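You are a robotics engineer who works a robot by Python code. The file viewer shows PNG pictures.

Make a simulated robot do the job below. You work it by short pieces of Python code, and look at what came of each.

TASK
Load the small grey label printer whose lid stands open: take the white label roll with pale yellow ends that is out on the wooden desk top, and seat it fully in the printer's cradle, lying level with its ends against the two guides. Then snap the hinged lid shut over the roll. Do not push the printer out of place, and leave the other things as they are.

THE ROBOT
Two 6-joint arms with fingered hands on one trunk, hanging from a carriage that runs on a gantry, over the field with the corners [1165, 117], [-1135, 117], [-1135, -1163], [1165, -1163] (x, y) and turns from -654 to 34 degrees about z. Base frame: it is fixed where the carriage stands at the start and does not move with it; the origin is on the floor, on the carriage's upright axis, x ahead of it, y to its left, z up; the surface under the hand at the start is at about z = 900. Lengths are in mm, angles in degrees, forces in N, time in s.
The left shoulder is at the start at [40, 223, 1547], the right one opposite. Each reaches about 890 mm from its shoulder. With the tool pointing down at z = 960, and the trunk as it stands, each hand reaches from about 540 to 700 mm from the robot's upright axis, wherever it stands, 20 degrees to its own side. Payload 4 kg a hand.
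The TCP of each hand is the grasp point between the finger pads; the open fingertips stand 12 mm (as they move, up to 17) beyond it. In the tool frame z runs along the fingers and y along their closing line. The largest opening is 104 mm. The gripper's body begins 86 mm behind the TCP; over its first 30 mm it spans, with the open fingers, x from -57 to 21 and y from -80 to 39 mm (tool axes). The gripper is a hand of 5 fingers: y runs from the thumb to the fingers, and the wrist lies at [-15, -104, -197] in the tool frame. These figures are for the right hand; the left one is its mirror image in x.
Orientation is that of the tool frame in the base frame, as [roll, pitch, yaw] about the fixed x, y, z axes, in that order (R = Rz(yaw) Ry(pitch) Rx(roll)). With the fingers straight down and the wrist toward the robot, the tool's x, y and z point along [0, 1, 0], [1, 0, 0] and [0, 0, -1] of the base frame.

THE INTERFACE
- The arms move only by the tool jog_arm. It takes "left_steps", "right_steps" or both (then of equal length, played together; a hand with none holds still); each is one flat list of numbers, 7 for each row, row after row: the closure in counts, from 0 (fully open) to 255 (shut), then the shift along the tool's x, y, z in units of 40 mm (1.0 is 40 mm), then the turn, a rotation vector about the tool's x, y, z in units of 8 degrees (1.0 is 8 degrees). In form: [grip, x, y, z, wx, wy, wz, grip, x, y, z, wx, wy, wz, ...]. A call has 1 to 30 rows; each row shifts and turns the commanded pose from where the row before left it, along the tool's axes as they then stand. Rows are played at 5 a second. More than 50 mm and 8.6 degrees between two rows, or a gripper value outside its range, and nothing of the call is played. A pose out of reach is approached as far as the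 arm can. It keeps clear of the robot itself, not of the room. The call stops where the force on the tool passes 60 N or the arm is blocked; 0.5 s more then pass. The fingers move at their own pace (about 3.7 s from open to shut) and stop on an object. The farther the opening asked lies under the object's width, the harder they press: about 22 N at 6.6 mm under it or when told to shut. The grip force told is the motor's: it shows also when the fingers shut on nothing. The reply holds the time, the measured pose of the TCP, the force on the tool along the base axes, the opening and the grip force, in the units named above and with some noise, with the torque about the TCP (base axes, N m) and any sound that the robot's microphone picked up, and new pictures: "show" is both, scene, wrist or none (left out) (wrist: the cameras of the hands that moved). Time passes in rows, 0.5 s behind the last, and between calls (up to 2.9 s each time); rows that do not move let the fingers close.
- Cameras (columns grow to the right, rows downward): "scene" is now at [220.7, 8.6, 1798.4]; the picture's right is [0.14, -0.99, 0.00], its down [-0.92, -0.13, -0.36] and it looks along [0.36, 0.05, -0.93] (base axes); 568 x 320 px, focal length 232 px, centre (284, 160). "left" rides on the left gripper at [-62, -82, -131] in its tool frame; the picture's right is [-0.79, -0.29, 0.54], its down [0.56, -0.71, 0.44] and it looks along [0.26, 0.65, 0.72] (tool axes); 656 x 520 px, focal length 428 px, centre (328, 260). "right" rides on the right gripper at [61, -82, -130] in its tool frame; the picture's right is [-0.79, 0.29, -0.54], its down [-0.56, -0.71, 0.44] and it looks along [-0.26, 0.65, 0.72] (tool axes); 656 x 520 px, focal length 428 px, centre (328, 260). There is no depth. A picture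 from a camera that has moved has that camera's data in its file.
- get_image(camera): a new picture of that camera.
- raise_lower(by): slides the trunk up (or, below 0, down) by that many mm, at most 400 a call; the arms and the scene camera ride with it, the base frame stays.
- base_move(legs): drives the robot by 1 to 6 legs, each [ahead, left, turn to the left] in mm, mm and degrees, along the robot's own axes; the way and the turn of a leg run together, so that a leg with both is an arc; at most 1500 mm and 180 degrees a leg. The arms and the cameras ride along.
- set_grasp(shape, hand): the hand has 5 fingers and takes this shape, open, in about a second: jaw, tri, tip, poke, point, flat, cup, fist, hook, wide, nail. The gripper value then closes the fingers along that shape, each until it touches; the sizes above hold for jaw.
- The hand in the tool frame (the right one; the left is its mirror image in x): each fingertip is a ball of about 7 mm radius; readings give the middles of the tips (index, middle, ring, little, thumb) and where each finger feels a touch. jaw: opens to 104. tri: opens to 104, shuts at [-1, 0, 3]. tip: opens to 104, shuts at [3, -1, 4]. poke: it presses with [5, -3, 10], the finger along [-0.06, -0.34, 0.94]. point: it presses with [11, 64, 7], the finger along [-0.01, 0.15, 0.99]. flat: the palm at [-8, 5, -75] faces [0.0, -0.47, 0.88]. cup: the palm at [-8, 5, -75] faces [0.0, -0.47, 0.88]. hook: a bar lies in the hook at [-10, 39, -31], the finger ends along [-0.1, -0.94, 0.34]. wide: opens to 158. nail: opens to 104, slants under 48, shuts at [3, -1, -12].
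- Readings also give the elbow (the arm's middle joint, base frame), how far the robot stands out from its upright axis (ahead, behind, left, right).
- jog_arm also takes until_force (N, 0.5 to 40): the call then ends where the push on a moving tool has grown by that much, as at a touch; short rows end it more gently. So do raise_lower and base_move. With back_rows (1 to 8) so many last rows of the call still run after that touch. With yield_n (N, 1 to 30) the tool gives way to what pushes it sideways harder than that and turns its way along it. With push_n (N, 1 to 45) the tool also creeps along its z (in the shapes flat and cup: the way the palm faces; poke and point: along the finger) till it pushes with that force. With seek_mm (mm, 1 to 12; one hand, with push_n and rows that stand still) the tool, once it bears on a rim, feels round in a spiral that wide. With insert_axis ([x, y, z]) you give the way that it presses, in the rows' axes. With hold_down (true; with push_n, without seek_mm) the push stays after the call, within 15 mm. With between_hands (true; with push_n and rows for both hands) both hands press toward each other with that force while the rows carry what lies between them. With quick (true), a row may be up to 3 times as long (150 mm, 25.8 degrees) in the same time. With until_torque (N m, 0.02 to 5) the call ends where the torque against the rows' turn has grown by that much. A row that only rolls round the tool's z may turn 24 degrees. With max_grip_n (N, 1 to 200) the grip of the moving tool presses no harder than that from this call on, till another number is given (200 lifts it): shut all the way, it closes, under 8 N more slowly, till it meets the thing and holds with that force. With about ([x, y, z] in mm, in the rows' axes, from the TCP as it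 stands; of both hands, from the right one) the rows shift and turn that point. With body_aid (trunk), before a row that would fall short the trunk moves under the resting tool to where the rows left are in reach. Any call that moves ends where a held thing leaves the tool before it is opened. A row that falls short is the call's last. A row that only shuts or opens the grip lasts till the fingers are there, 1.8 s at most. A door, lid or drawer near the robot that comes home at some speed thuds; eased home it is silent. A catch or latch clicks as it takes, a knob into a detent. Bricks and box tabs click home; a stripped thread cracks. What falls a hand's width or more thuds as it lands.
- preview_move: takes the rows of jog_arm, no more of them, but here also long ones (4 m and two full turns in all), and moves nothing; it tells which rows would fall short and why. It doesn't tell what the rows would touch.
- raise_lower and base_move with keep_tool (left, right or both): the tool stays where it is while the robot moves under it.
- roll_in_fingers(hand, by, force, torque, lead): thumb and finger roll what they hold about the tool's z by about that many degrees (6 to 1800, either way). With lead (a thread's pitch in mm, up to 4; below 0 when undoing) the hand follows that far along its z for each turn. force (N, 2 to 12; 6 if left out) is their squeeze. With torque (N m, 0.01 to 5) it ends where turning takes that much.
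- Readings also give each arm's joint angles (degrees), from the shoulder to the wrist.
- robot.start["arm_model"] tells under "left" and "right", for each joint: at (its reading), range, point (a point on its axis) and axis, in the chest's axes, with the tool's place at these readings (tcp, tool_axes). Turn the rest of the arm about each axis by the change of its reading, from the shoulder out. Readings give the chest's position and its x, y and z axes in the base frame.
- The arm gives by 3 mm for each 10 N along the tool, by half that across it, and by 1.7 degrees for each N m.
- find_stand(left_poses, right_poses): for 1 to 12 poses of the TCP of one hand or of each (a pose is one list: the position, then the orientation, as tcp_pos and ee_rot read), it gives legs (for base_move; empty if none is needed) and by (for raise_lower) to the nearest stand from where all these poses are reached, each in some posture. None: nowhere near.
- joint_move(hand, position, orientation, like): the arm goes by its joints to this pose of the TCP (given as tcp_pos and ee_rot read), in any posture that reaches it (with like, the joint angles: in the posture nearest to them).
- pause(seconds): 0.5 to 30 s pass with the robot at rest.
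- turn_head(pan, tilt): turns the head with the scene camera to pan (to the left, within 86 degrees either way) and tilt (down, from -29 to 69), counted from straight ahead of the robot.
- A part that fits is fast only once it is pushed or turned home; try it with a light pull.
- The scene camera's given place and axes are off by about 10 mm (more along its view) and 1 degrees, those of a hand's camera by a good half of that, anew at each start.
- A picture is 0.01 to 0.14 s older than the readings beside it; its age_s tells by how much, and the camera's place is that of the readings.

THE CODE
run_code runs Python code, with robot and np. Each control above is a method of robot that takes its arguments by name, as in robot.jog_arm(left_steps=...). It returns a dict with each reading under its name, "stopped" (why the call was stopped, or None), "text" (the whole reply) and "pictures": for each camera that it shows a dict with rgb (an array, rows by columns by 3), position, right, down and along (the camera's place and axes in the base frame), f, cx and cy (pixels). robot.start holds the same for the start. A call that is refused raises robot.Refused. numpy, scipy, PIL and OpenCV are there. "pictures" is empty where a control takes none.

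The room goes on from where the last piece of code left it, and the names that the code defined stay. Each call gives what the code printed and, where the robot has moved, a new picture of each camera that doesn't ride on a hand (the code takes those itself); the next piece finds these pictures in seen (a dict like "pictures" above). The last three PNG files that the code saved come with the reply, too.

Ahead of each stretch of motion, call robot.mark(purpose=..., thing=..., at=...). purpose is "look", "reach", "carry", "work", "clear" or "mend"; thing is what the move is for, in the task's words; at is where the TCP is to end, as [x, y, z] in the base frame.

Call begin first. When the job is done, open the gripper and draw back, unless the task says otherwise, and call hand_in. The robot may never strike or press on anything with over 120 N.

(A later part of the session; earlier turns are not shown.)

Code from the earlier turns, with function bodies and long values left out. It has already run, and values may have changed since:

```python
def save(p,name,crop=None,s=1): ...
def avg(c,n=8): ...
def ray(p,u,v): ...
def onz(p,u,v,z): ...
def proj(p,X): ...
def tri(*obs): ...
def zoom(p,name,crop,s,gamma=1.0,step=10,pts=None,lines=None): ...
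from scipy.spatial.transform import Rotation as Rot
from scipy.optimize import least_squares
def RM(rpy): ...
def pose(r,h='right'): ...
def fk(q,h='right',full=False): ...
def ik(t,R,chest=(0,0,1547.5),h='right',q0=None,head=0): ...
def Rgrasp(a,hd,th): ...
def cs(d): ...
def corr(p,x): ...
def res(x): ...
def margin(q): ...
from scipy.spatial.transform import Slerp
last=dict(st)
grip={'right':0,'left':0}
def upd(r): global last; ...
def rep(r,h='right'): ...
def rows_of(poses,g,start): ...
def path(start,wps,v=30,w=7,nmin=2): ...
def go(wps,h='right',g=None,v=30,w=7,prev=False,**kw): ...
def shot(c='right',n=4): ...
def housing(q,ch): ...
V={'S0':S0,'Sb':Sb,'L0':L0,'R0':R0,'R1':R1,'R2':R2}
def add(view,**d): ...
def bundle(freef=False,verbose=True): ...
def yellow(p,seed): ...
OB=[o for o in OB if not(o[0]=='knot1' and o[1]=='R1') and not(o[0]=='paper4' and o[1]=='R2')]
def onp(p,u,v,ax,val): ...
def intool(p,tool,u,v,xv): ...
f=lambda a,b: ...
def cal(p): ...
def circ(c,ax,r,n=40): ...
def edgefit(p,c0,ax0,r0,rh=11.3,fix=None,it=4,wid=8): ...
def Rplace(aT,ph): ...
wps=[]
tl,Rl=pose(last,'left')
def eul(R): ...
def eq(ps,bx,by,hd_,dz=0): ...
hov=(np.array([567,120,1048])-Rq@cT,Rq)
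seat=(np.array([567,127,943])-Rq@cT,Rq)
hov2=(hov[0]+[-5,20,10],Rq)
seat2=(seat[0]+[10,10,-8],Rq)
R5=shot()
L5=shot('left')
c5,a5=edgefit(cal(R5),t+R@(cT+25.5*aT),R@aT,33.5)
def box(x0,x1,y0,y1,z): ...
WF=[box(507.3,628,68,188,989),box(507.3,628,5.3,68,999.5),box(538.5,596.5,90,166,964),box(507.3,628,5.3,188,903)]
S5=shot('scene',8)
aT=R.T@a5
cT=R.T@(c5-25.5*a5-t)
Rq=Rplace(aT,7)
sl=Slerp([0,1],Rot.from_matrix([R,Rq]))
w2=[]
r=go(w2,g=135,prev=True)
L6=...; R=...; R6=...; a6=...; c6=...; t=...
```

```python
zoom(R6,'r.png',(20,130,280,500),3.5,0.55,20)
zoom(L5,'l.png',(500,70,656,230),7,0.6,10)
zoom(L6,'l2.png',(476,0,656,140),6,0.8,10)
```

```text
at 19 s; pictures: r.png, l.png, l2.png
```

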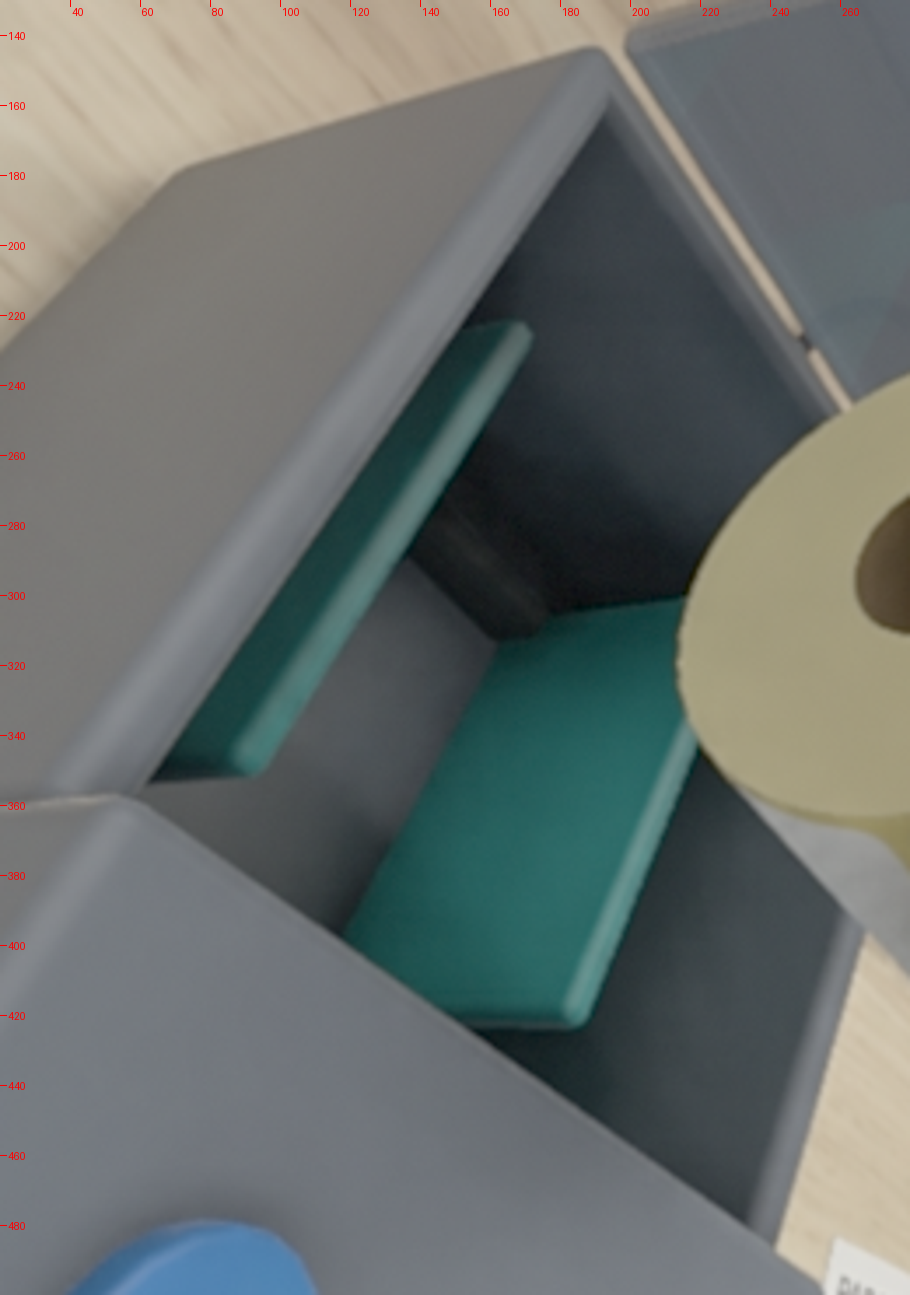

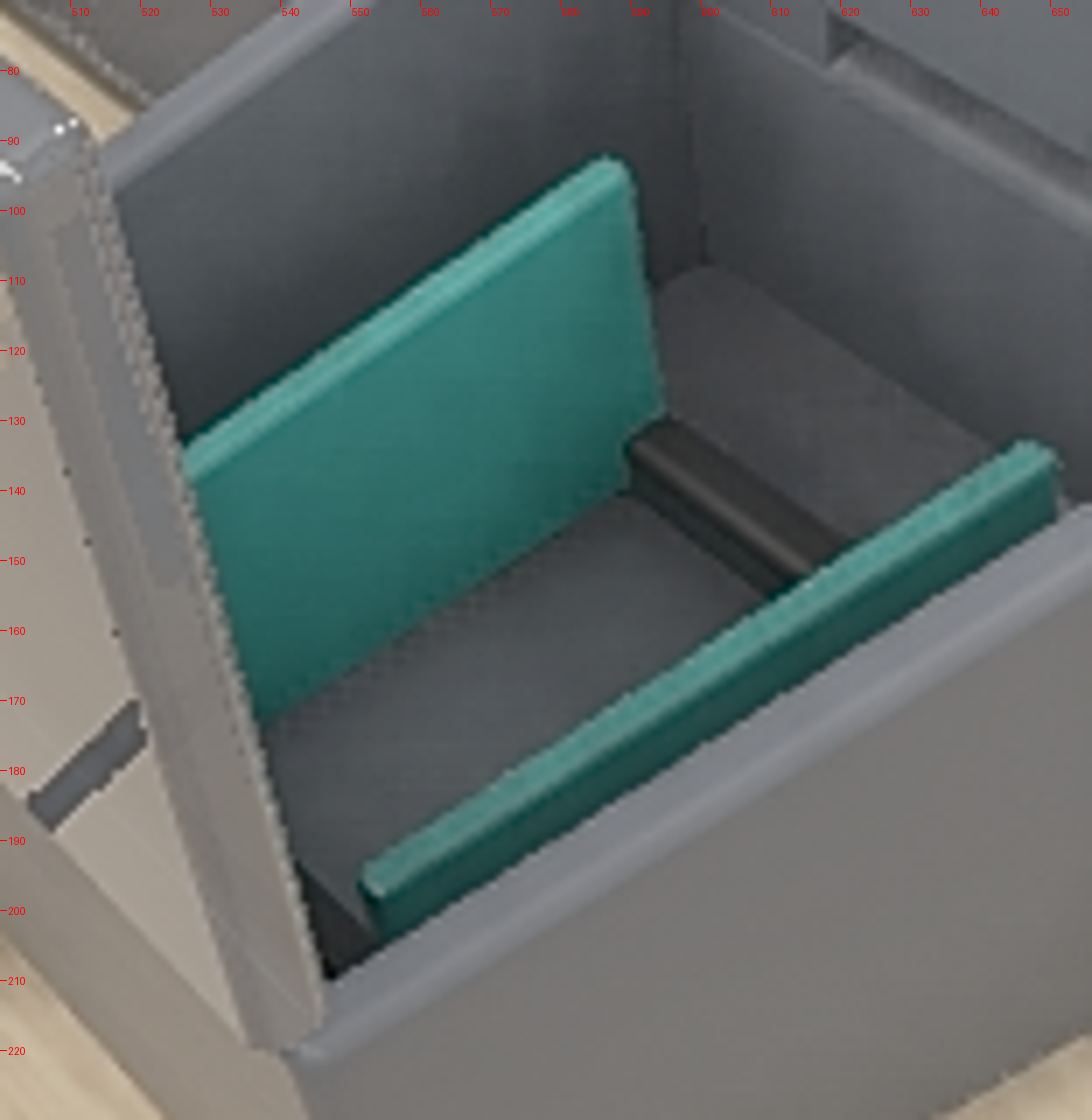

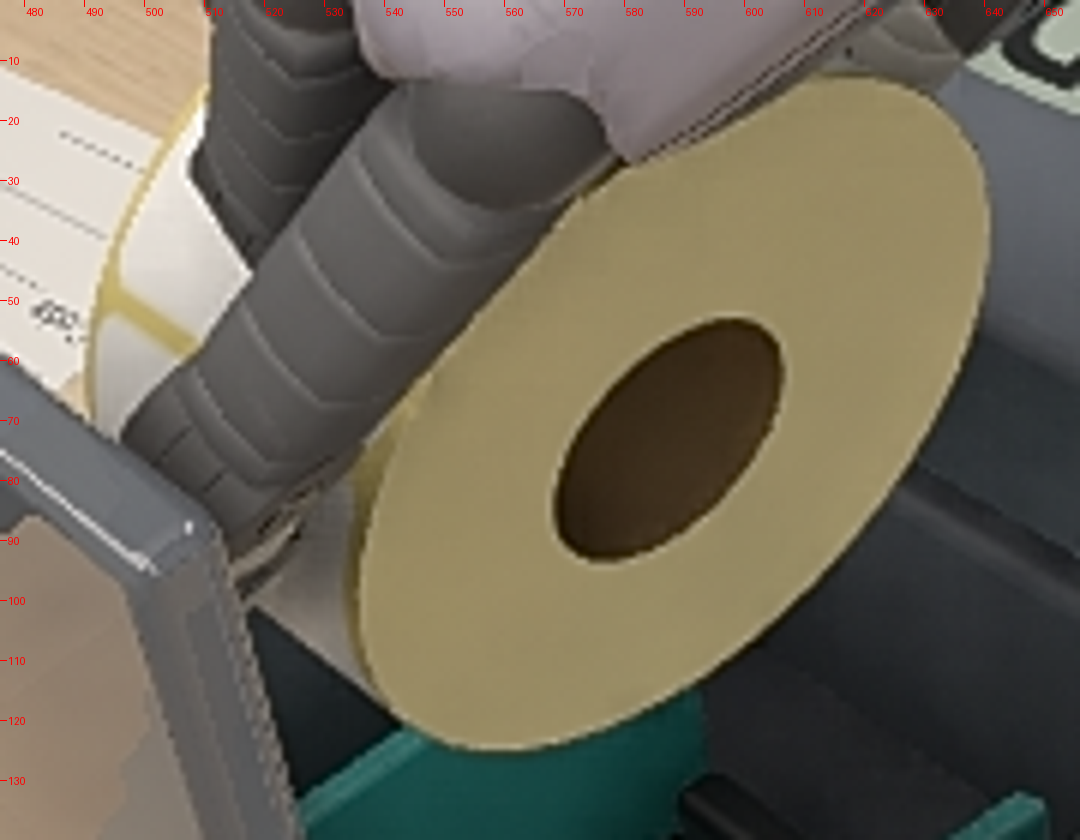

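```python
V['R6']=R6;V['L6']=L6;V['R5']=R5
dL=proj(cal(L6),[567,128,965])-proj(cal(L5),[567,128,965]); print(dL)
cl,al=edgefit(cal(L6),c6,a6,33.5)
add('R6',gnr=(168,225.1),gnf=(91.1,347.7),gff=(184.3,420),hole6=tuple(proj(cal(R6),c6)),nearrear_bot=(71.5,178),nearrear_top=(190,143),paper3=(259,483.5),lcd1=(143.5,513),lid_near=(449,68))
add('L6',gnr=(553.6,196),gnf=(648,135),gff=(587.1,94.6),hole6=tuple(proj(cal(L6),cl)),nearrear_bot=(562.3,271),paper2=(462.5,5),lcd1=(627,7),paper=(522.7,33.3),pen=(431,126.8))
add('R5',gfr=(267.2,153.9),nearrear_bot=(198.3,243),lcd3=(339.5,156),lcd4=(362,159),lcd2=(401,131),paper4=(434,120.3))
add('R1',gfr=(210.9,202.6))
add('Sb',gfr=(251.5,136.3),gff=(271.2,138.8),gnr=(248.5,152.3),gnf=(269,154.9))
xb,C,X=bundle()
c6,a6=edgefit(C['R6'],c6,a6,33.5); cl,al=edgefit(C['L6'],c6,a6,33.5)
E=[(476+a/6,b/6) for a,b in [(84,370),(92,300),(113,235),(145,170),(200,92)]]
for ax in (a6,al):
    def f(x):
        cc=cl-x[0]*ax; o=C['L6']['position']; D=np.array([ray(C['L6'],*e) for e in E]); Q=o+D*(((cc-o)@ax)/(D@ax))[:,None]; return np.linalg.norm(Q-cc,axis=1)-33.5
    s=least_squares(f,[52]); print('len',s.x,s.fun.round(2))
print('floor',onp(C['R6'],20+497/3.5,130+643/3.5,0,X['gff'][0]-2),onp(C['R6'],20+345/3.5,130+930/3.5,0,X['gff'][0]-2),onp(C['L6'],500+627/7,70+487/7,0,X['gff'][0]-2))
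print('wall inner corner',onp(C['R6'],20+608/3.5,130+105/3.5,2,988),onp(C['R6'],20+143/3.5,130+790/3.5,2,988),onp(C['R6'],20+750/3.5,130+1220/3.5,2,987))
```

```text
[-0.74483655 -0.60976325]
fit [ 542.6  123.2 1046.9] [-1.     0.008  0.028] 12.22 144 0.01
[[  6.8    2.19   5.04  -0.02   0.59  -0.25]
 [ -2.65   2.88   2.72   0.1   -0.39  -0.03]
 [ -2.94   7.81 -15.17  -0.41   0.23  -0.57]] [ 0.   -0.    0.    2.49] 148.20897707175266
block_far [626.9  69.3 998.7] []
bp1 [654.9 -86.7 904.4] []
bp2 [ 773.9 -156.7  907.6] []
desk [ 960.1 -223.3  902.4] []
desk2 [959.3 420.3 902.5] []
farguide_front [600.4  92.5 963.2] []
gff [600.7  92.8 963.7] []
gfr [599.7 169.3 963.9] []
gnf [536.3  92.9 963. ] []
gnr [535.7 166.8 963.1] []
hole [413.5 -47.6 951.9] []
hole6 [ 546.3  122.5 1042.6] []
knot1 [804.4 243.4 902.5] []
knot2 [ 698.4 -205.3  902.5] []
lcd1 [616.   45.2 999.6] [('R6', [83.7, 35.3])]
lcd2 [ 614.7   23.3 1000.8] []
lcd3 [560.4  44.8 999.4] []
lcd4 [559.4  23.4 999.7] []
lid_far [ 625.7  185.1 1110.2] []
lid_near [ 505.7  185.1 1110.8] [('R1', [0.0, -2.4])]
nearfront_bot [506.4   6.  902.7] []
nearguide_rear [530.9 169.3 972.2] []
nearrear_bot [506.8 189.4 903. ] [('L0', [-0.5, 1.6]), ('R1', [1.8, -0.3]), ('L6', [0.6, 1.7]), ('R5', [1.7, 1.1])]
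nearrear_top [506.7 189.  987.4] []
pad1 [756.4  21.8 915.3] []
pad2 [756.8 -48.6 915.3] []
padlid [756.7  93.7 908.1] []
paper [784.   45.6 902.2] []
paper2 [910.1  55.7 902.3] []
paper3 [778.8 118.2 902.4] []
paper4 [903.4 131.2 902.5] []
pen [752.1 190.  900.9] []
pen2 [884.2 202.3 907.4] []
[array([-0.5, -0.2]), array([-0.6,  0.3]), array([-1.5, -8.8]), array([ 0.1, -0.8]), array([ 0.3, -0.8]), array([0.3, 0.4]), array([0.1, 0.1])]
fit [ 542.9  119.3 1045.1] [-1.     0.     0.024] 12.03 142 0.02
fit [ 543.3  124.3 1045.8] [-1.     0.006  0.028] 12.23 144 0.01
len [53.44762907] [-0.02  0.14  0.1   0.01 -0.21]
len [53.71123264] [ 0.07  0.18  0.09 -0.02 -0.26]
floor [598.7 162.4 911.7] [598.7 105.1 912.7] [598.7  97.7 910.7]
wall inner corner [512.7 182.9 988. ] [513.4  73.4 988. ] [624.1  74.3 987. ]
at 19 s; pictures: none, as the robot has not moved
```

```python
OB=[(('lcd3',)+o[1:] if (o[0]=='lcd1' and o[1]=='R6') else o) for o in OB if o[0] not in('nearguide_rear',)]
xb,C,X=bundle(verbose=False); print({k:X[k].round(1) for k in ('gff','gfr','gnf','gnr','hole6','hole')})
c6,a6=edgefit(C['R6'],c6,a6,33.5); cl,al=edgefit(C['L6'],c6,a6,33.5)
t,R=pose(last); cf=(c6+cl+X['hole6'])/3; af=(a6+al)/2; af/=np.linalg.norm(af)
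aT=R.T@af; cT=R.T@(cf-26.8*af-t); print(cf,cT,aT)
Rq=Rplace(aT,7); gx=np.mean([X[k][0] for k in('gff','gfr','gnf','gnr')]); print(gx)
w3=[(np.array([gx,128.5,1002])-Rq@cT,Rq)]; print(w3[0][0])
r=go(w3+[(w3[0][0]-[0,0,60],Rq)],g=135,prev=True)
if 'every row' in r['text']:
    go(w3,g=135,v=12)
    R7=shot(); L7=shot('left'); t,R=pose(last)
    c7,a7=edgefit(cal(R7),t+R@(cT+26.8*aT),R@aT,33.5); cl7,al7=edgefit(cal(L7),c7,a7,33.5)
    WF=[box(507,628,69,189,989),box(507,628,6,69,999.5),box(gx-30,gx+30,91.5,168,963.5)]
    zoom(cal(R7),'r.png',(0,0,656,520),2,0.7,40,lines=WF+[circ(c7,a7,33.5)])
    zoom(cal(L7),'l.png',(400,0,656,310),4,0.7,20,lines=WF+[circ(cl7,al7,33.5),circ(cl7-53.5*al7,al7,33.5)])
```

```text
[[  6.9    2.03   7.05  -0.05   0.63  -0.28]
 [ -2.93   3.06   1.69   0.12  -0.23  -0.1 ]
 [ -3.78   6.94 -14.63  -0.48   0.32  -0.49]] [ 0.   -0.   -0.    3.61] 27.657039878786552
{'gff': array([598.4,  92.6, 965. ]), 'gfr': array([599.1, 168. , 964.9]), 'gnf': array([534.2,  92.6, 965.1]), 'gnr': array([534.4, 166. , 964.2]), 'hole6': array([ 544.7,  121.9, 1043. ]), 'hole': array([413.5, -48. , 953.7])}
fit [ 542.8  120.2 1044.1] [-1.     0.003  0.024] 12.03 142 0.02
fit [ 542.1  123.7 1046.7] [-1.     0.007  0.029] 12.22 144 0.01
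[ 543.18610377  121.9245503  1044.60994346] [ 2.2231891  -0.03338017  8.63713559] [ 0.82169779 -0.02051611 -0.56955406]
566.518979970374
[ 563.42713875  127.57666179 1010.31455108]
5 every row is in reach
right fingertips at the last pose, as now bent (base frame): [[558.0, 165.0, 946.0], [538.0, 120.0, 1003.0], [548.0, 116.0, 1018.0], [558.0, 112.0, 1031.0], [565.0, 91.0, 944.0]]
stopped None
clock: 20.5
right_tcp_pos: [563.7, 128.5, 1010.5]
right_ee_rot: [171.2, 34.2, 174.1]
right_contact_force: [0.0, -0.2, -1.1]
right_moment: [0.0, -0.04, 0.02]
right_finger_gap: 61.2
right_finger_force: 19.8
right_shape: tip
right_fingertips: [[8.3, 35.1, 3.2], [-10.3, -1.4, -58.0], [-26.2, -4.2, -64.4], [-43.0, -7.3, -70.8], [-0.8, -38.7, 2.8]]
right_touch: [[8.6, 31.9, 5.7], -, -, -, [0.9, -33.8, 4.2]]
right_joint angles: [32.4, -11.1, 0.0, 55.6, 13.3, -37.0, -71.7]
right_elbow: [190.7, -148.9, 1226.5]
right joints allow a turn about the tool's z of: [20.0, -50.0]
robot x, y, heading: [-103.6, -146.6, 32.5]
chest position: [-102.7, -147.8, 1496.9]
fit [ 538.8  127.1 1001.1] [-1.     0.002  0.006] 12.05 144 0.01
fit [ 537.7  131.  1005.1] [-1.     0.011  0.008] 12.22 125 0.01
at 20 s; pictures: scene, r.png, l.png
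```

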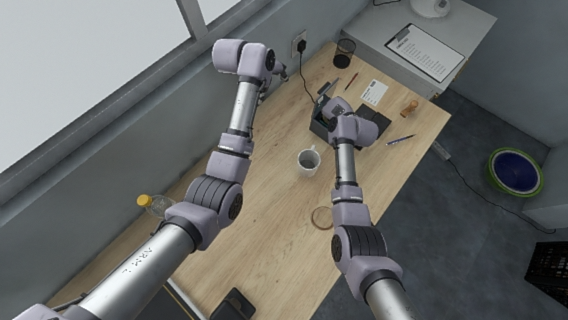

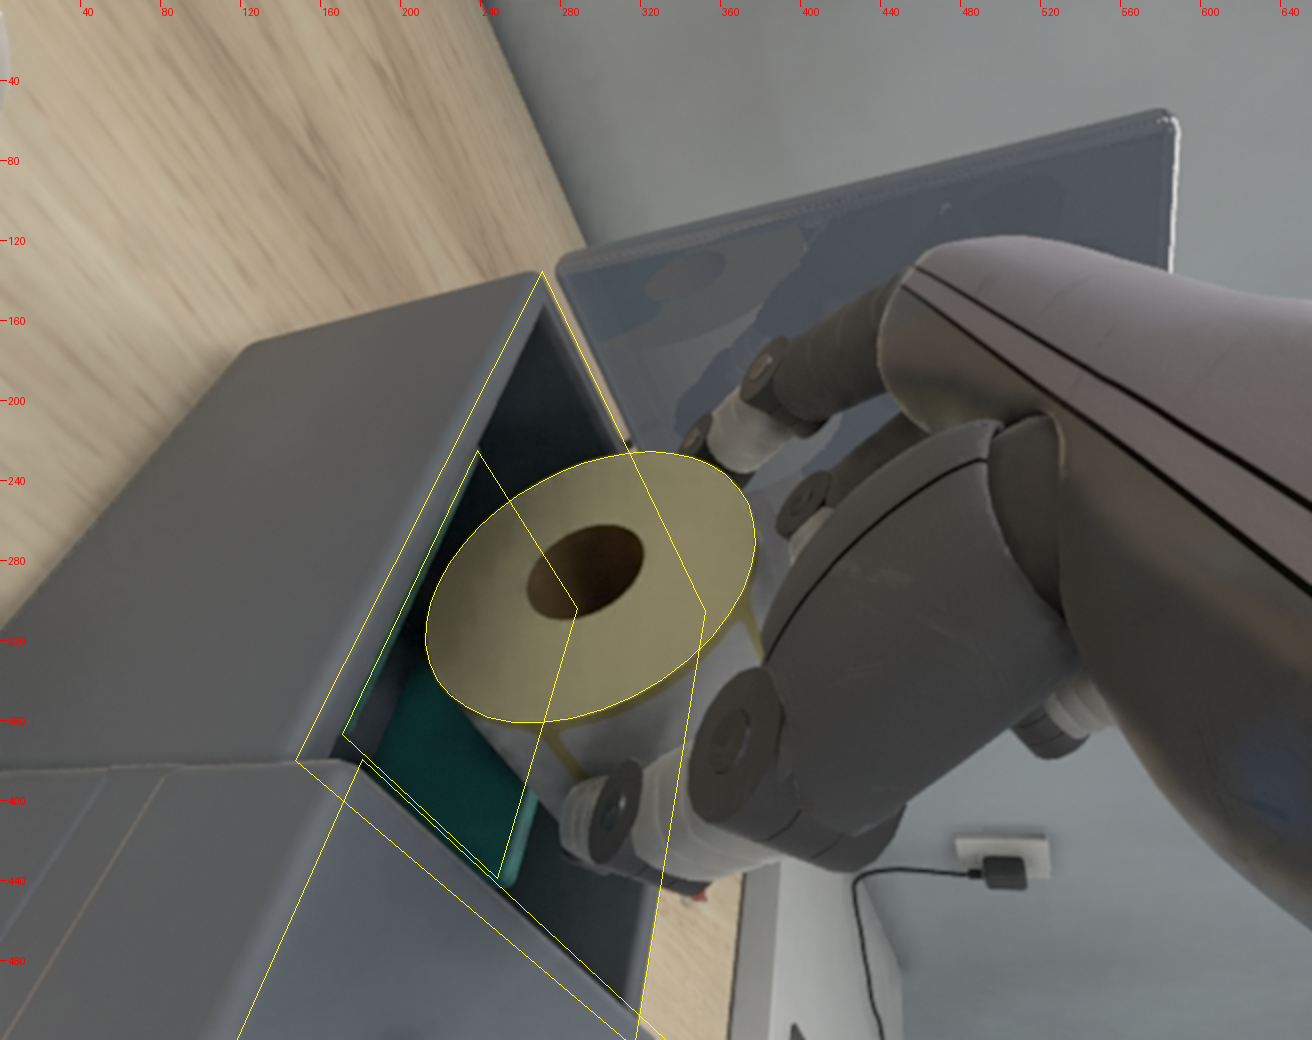

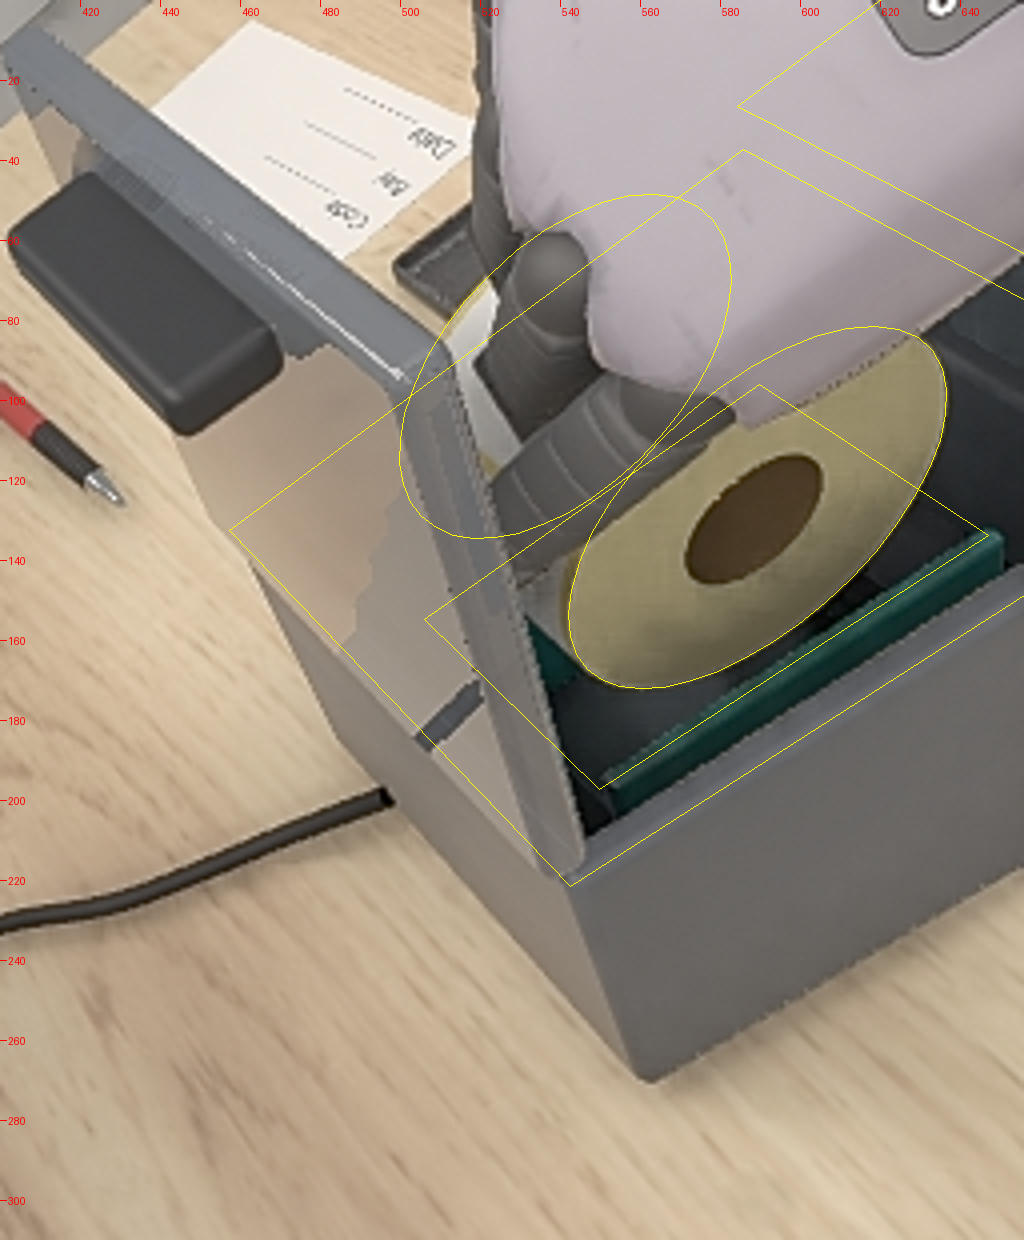

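```python
t,R=pose(last)
r=go([([565.2,128.0,1005],Rq),([565.4,127.7,948],Rq)],g=135,v=4,until_force=4)
R8=shot(); L8=shot('left'); t,R=pose(last)
print('roll by hand',t+R@cT)
c8=t+R@(cT+26.8*aT); a8=R@aT
zoom(cal(R8),'r.png',(0,0,656,520),2,0.7,40,lines=WF+[circ(c8,a8,33.5)])
zoom(cal(L8),'l.png',(400,0,656,310),4,0.7,20)
```

```text
stopped stopped in row 16 (right hand): the force on the tool changed by as much as was asked; the commanded pose now lies on the row's line, as far along as the tool got
clock: 24.2
right_tcp_pos: [563.5, 127.0, 958.5]
right_ee_rot: [171.6, 34.5, 173.7]
right_contact_force: [-0.3, 1.6, -0.8]
right_moment: [-0.04, -0.01, -0.07]
right_finger_gap: 60.6
right_finger_force: 19.7
right_shape: tip
right_fingertips: [[8.3, 35.1, 3.2], [-10.3, -1.4, -58.0], [-26.2, -4.2, -64.4], [-43.0, -7.3, -70.8], [-0.8, -38.7, 2.8]]
right_touch: [[9.0, 31.4, 4.6], -, -, -, [1.1, -34.6, 3.6]]
right_joint angles: [36.3, -10.1, 0.0, 40.0, 18.8, -25.5, -77.1]
right_elbow: [208.0, -141.8, 1243.5]
right joints allow a turn about the tool's z of: [10.0, -20.0]
robot x, y, heading: [-103.5, -146.6, 32.5]
chest position: [-102.6, -147.7, 1496.9]
stopped in row 16 (right hand): the force on the tool changed by as much as was asked; the commanded pose now lies on the row's line, as far along as the tool got
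roll by hand [566.62687349 127.89097215 950.19502402]
at 24 s; pictures: scene, r.png, l.png
```

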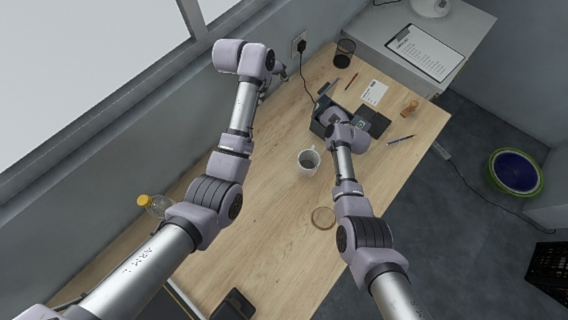

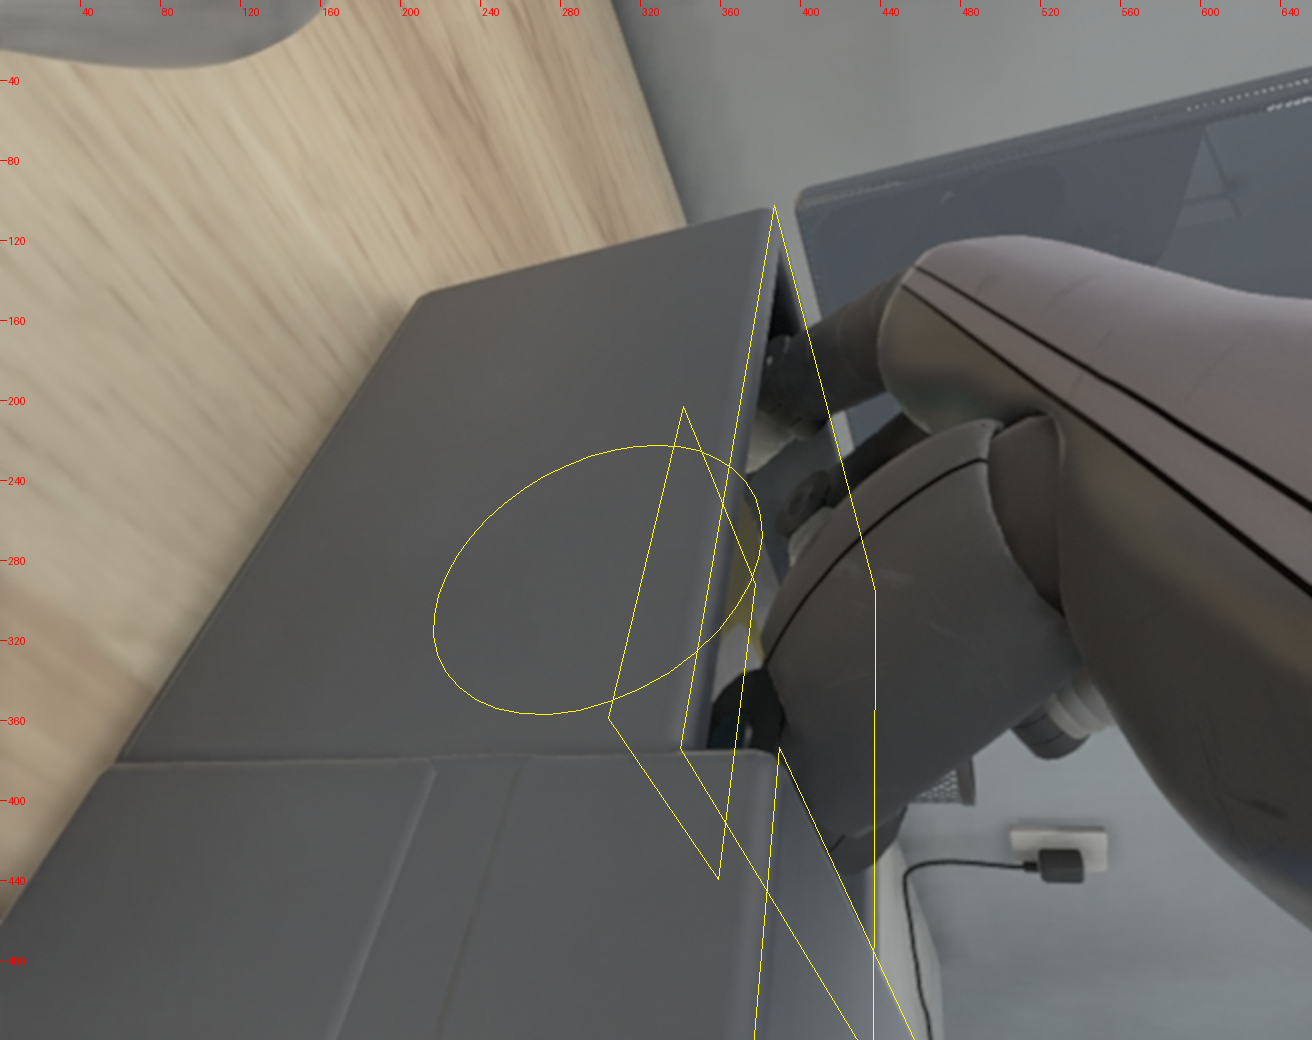

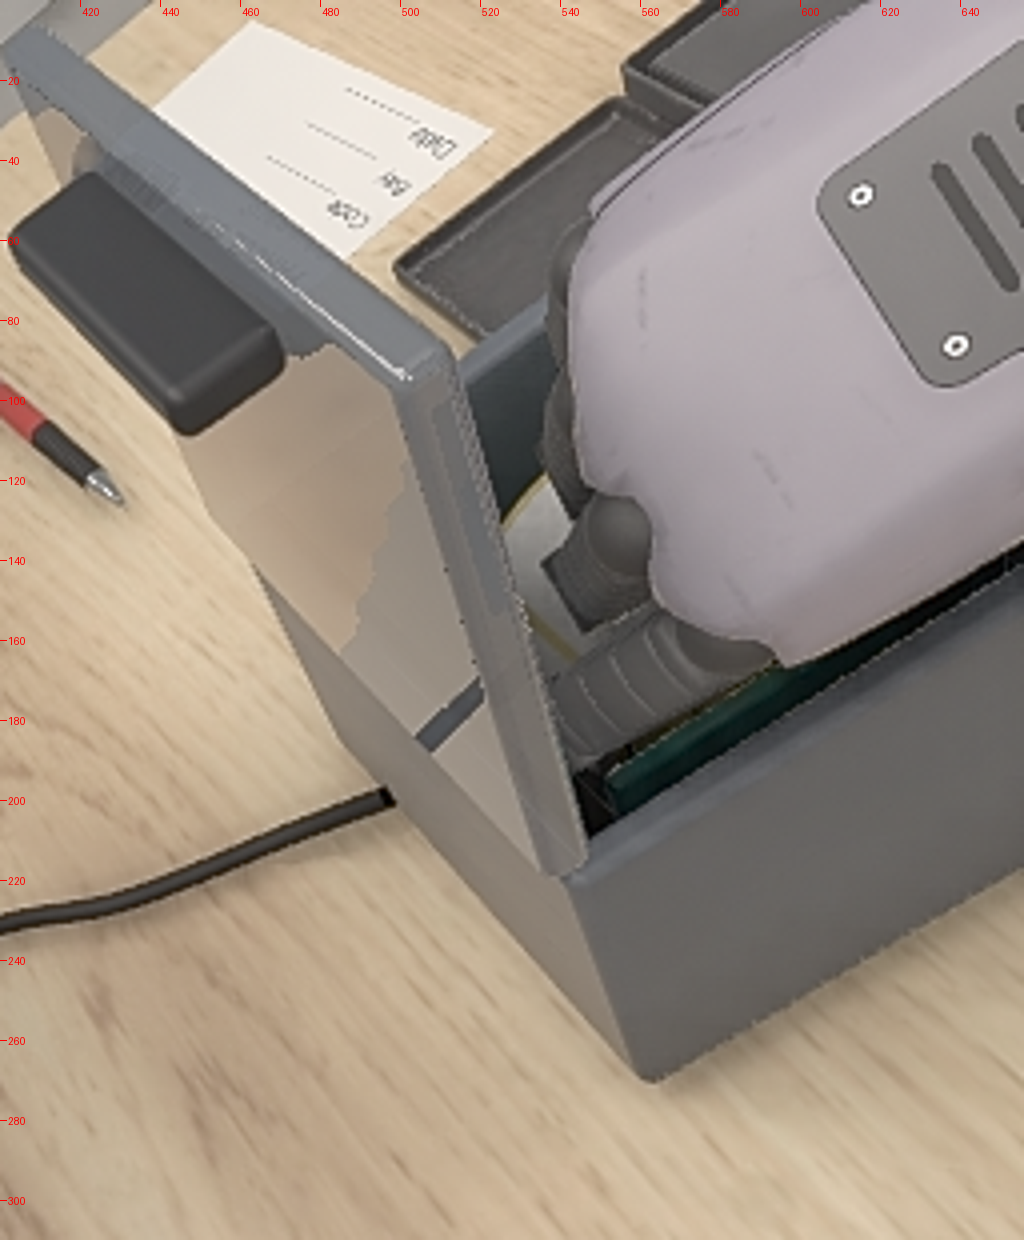

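```python
t,R=pose(last)
r=go([(t+[0.8,2.5,-1.5],R),(t+[1.2,3.5,-9],R)],g=135,v=2,until_force=4)
t,R=pose(last); print('roll by hand',t+R@cT)
S9=shot('scene',8); R9=shot()
a=np.concatenate([S5['rgb'][70:190,280:400],S9['rgb'][70:190,280:400]],1); save({'rgb':a},'s.png',None,5)
zoom(cal(R9),'r.png',(0,0,656,520),2,0.7,40)
```

```text
stopped stopped in row 3 (right hand): the force on the tool changed by as much as was asked; the commanded pose now lies on the row's line, as far along as the tool got
clock: 25.4
right_tcp_pos: [565.2, 127.5, 958.4]
right_ee_rot: [171.6, 34.5, 173.8]
right_contact_force: [0.0, -0.5, -1.3]
right_moment: [-0.01, -0.02, -0.03]
right_finger_gap: 60.5
right_finger_force: 19.6
right_shape: tip
right_fingertips: [[8.3, 35.1, 3.2], [-10.3, -1.4, -58.0], [-26.2, -4.2, -64.4], [-43.0, -7.3, -70.8], [-0.8, -38.7, 2.8]]
right_touch: [[9.0, 31.4, 3.8], -, -, -, [2.0, -34.2, 3.7]]
right_joint angles: [36.8, -10.0, 0.0, 39.1, 19.3, -25.2, -77.5]
right_elbow: [207.8, -141.5, 1244.1]
right joints allow a turn about the tool's z of: [10.0, -20.0]
robot x, y, heading: [-103.6, -146.6, 32.5]
chest position: [-102.6, -147.9, 1496.9]
stopped in row 3 (right hand): the force on the tool changed by as much as was asked; the commanded pose now lies on the row's line, as far along as the tool got
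roll by hand [568.32531369 128.39642822 950.09502402]
at 25 s; pictures: scene, s.png, r.png
```

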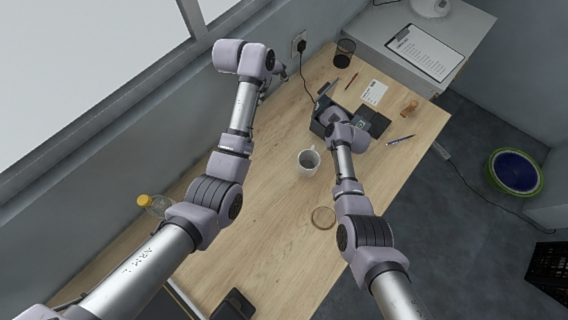

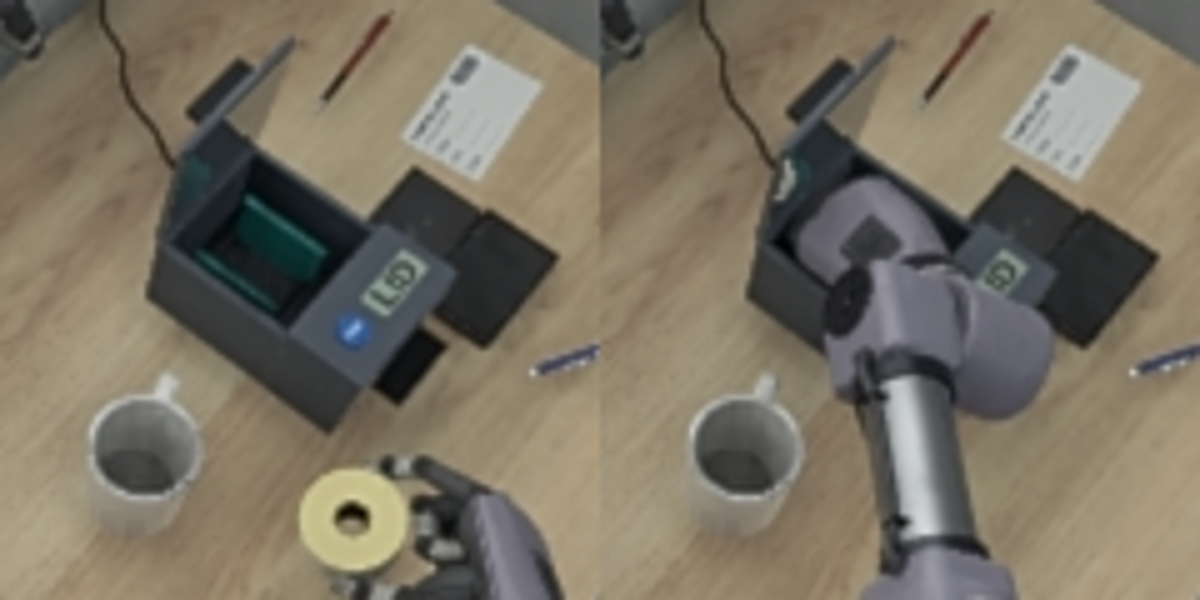

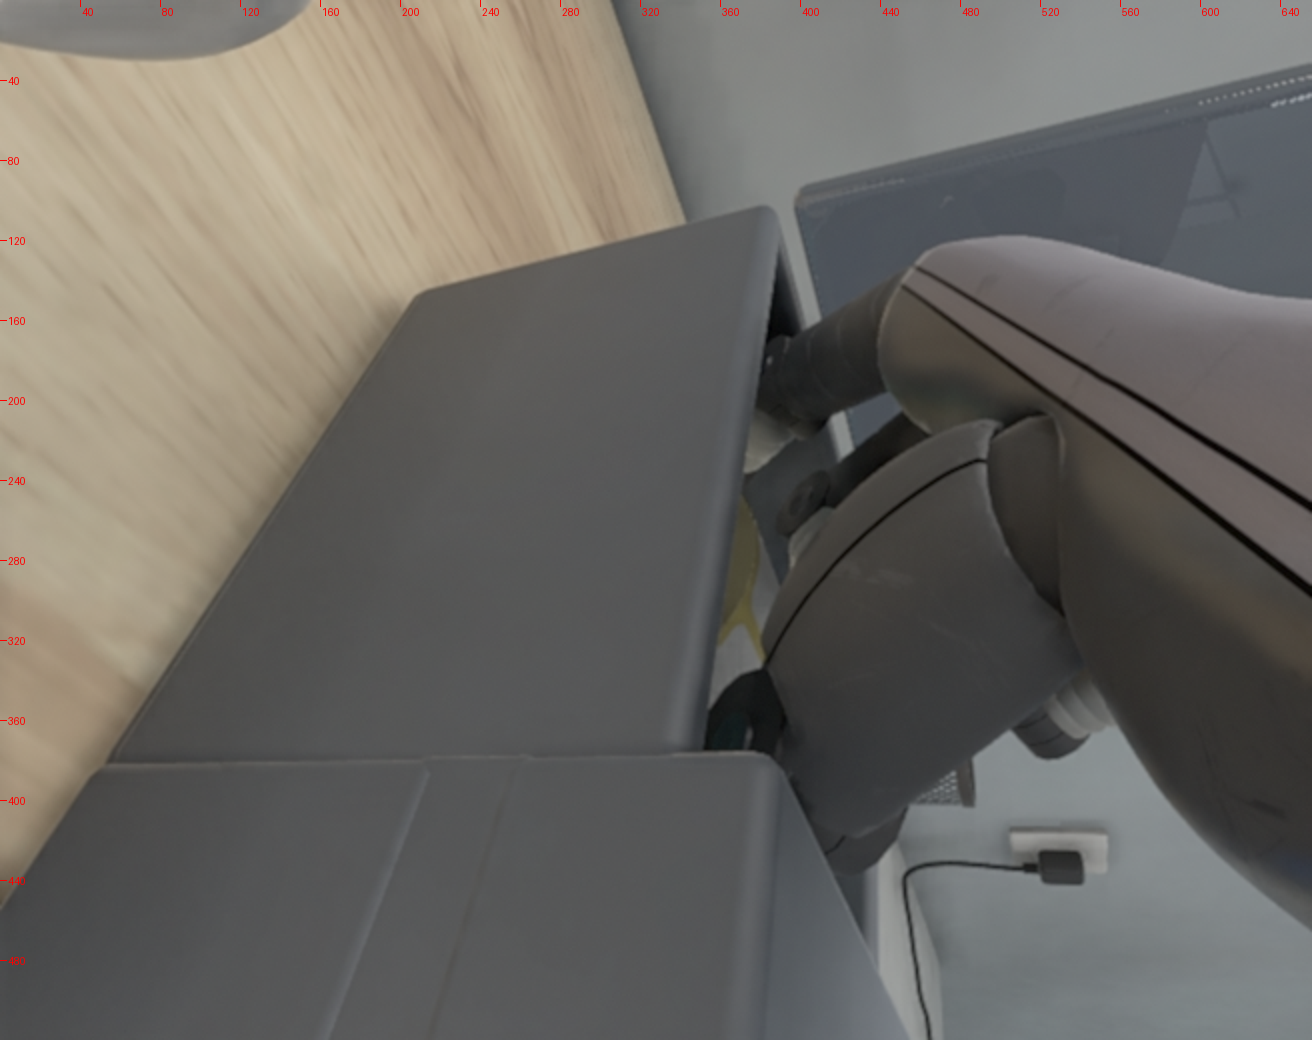

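```python
t,R=pose(last)
def Rlid(th,ph):
    c,s_=cs(ph); return Rgrasp([-1,0,0],[0,s_,-c],th)
up=(np.array([548,122,1090.]),Rlid(28,13))
robot.mark(purpose='clear',thing='white label roll',at=[548,122,1090])
w=[(t+[-2,0,62],R),up]
r=go(w,g=50,v=20,prev=True)
r1=upd(robot.jog_arm(right_steps=[52,0,0,0,0,0,0])); grip['right']=52; rep(r1)
if 'every row' in r['text'] and np.linalg.norm(r1['right_contact_force'])<5 and 'right_touch' not in r1['text']:
    go(w,g=52,v=20)
    R10=shot(); L10=shot('left')
    zoom(cal(R10),'r.png',(0,0,656,520),2,0.6,40)
    zoom(cal(L10),'l.png',(400,0,656,310),4,0.7,20)
```

```text
8 every row is in reach
right fingertips at the last pose, as now bent (base frame): [[542.0, 161.0, 1091.0], [530.0, 110.0, 1144.0], [542.0, 104.0, 1158.0], [553.0, 99.0, 1169.0], [550.0, 87.0, 1079.0]]
stopped None
clock: 27.1
right_tcp_pos: [565.3, 127.2, 956.5]
right_ee_rot: [171.7, 34.7, 173.9]
right_contact_force: [0.2, -2.6, -0.6]
right_mean force: [0.06, -0.72, -0.52]
right_moment: [-0.1, -0.01, 0.02]
right_finger_gap: 80.1
right_finger_force: 0.0
right_shape: tip
right_fingertips: [[10.1, 43.8, 5.8], [-9.8, -3.4, -47.9], [-26.6, -6.5, -55.6], [-42.0, -9.1, -62.6], [-0.1, -46.7, 2.9]]
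right_touch: [[10.7, 54.2, -10.0], -, -, -, [-0.6, -56.9, -20.4]]
right_joint angles: [36.8, -10.0, 0.0, 39.1, 19.1, -25.2, -77.4]
right_elbow: [207.8, -141.5, 1244.1]
right joints allow a turn about the tool's z of: [10.0, -20.0]
robot x, y, heading: [-103.6, -146.6, 32.5]
chest position: [-102.5, -148.1, 1497.0]
at 27 s; pictures: scene
```

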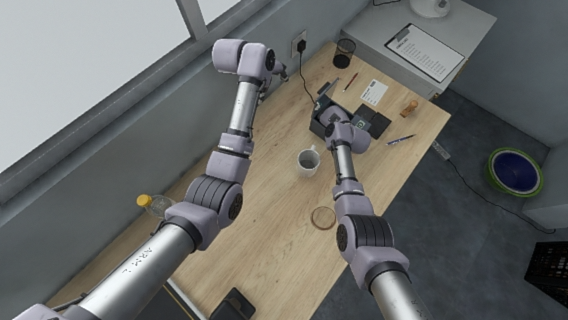

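```python
t,R=pose(last)
w=[(t+[-1,-0.5,62],R),up]
ps=[(t+[0,0,1],R),(t+[0,0,4],R)]+path((t+[0,0,4],R),w,18,7)
r=upd(robot.jog_arm(right_steps=rows_of(ps,60,(t,R)))); grip['right']=60; rep(r)
R10=shot(); L10=shot('left'); S10=shot('scene',8)
zoom(cal(R10),'r.png',(0,0,656,520),2,0.6,40)
zoom(cal(L10),'l.png',(400,0,656,310),4,0.7,20,lines=WF[:1]+[circ([540,129,946],[1,0,0],33.5),circ([593.5,129,946],[1,0,0],33.5)])
```

```text
stopped None
clock: 29.8
right_tcp_pos: [548.0, 123.7, 1092.1]
right_ee_rot: [165.6, 26.8, 173.3]
right_contact_force: [-0.2, 0.2, -0.4]
right_moment: [-0.02, -0.01, 0.0]
right_finger_gap: 78.9
right_finger_force: 0.1
right_shape: tip
right_fingertips: [[10.5, 45.8, 3.6], [-10.5, -4.0, -46.2], [-26.6, -6.5, -55.6], [-42.0, -9.1, -62.6], [-0.3, -48.6, 2.9]]
right_joint angles: [29.9, -9.9, 0.0, 75.7, 19.4, -56.5, -66.2]
right_elbow: [182.3, -156.3, 1219.2]
right joints allow a turn about the tool's z of: [20.0, -80.0]
robot x, y, heading: [-103.6, -146.6, 32.5]
chest position: [-102.6, -147.8, 1496.9]
at 30 s; pictures: scene, r.png, l.png
```

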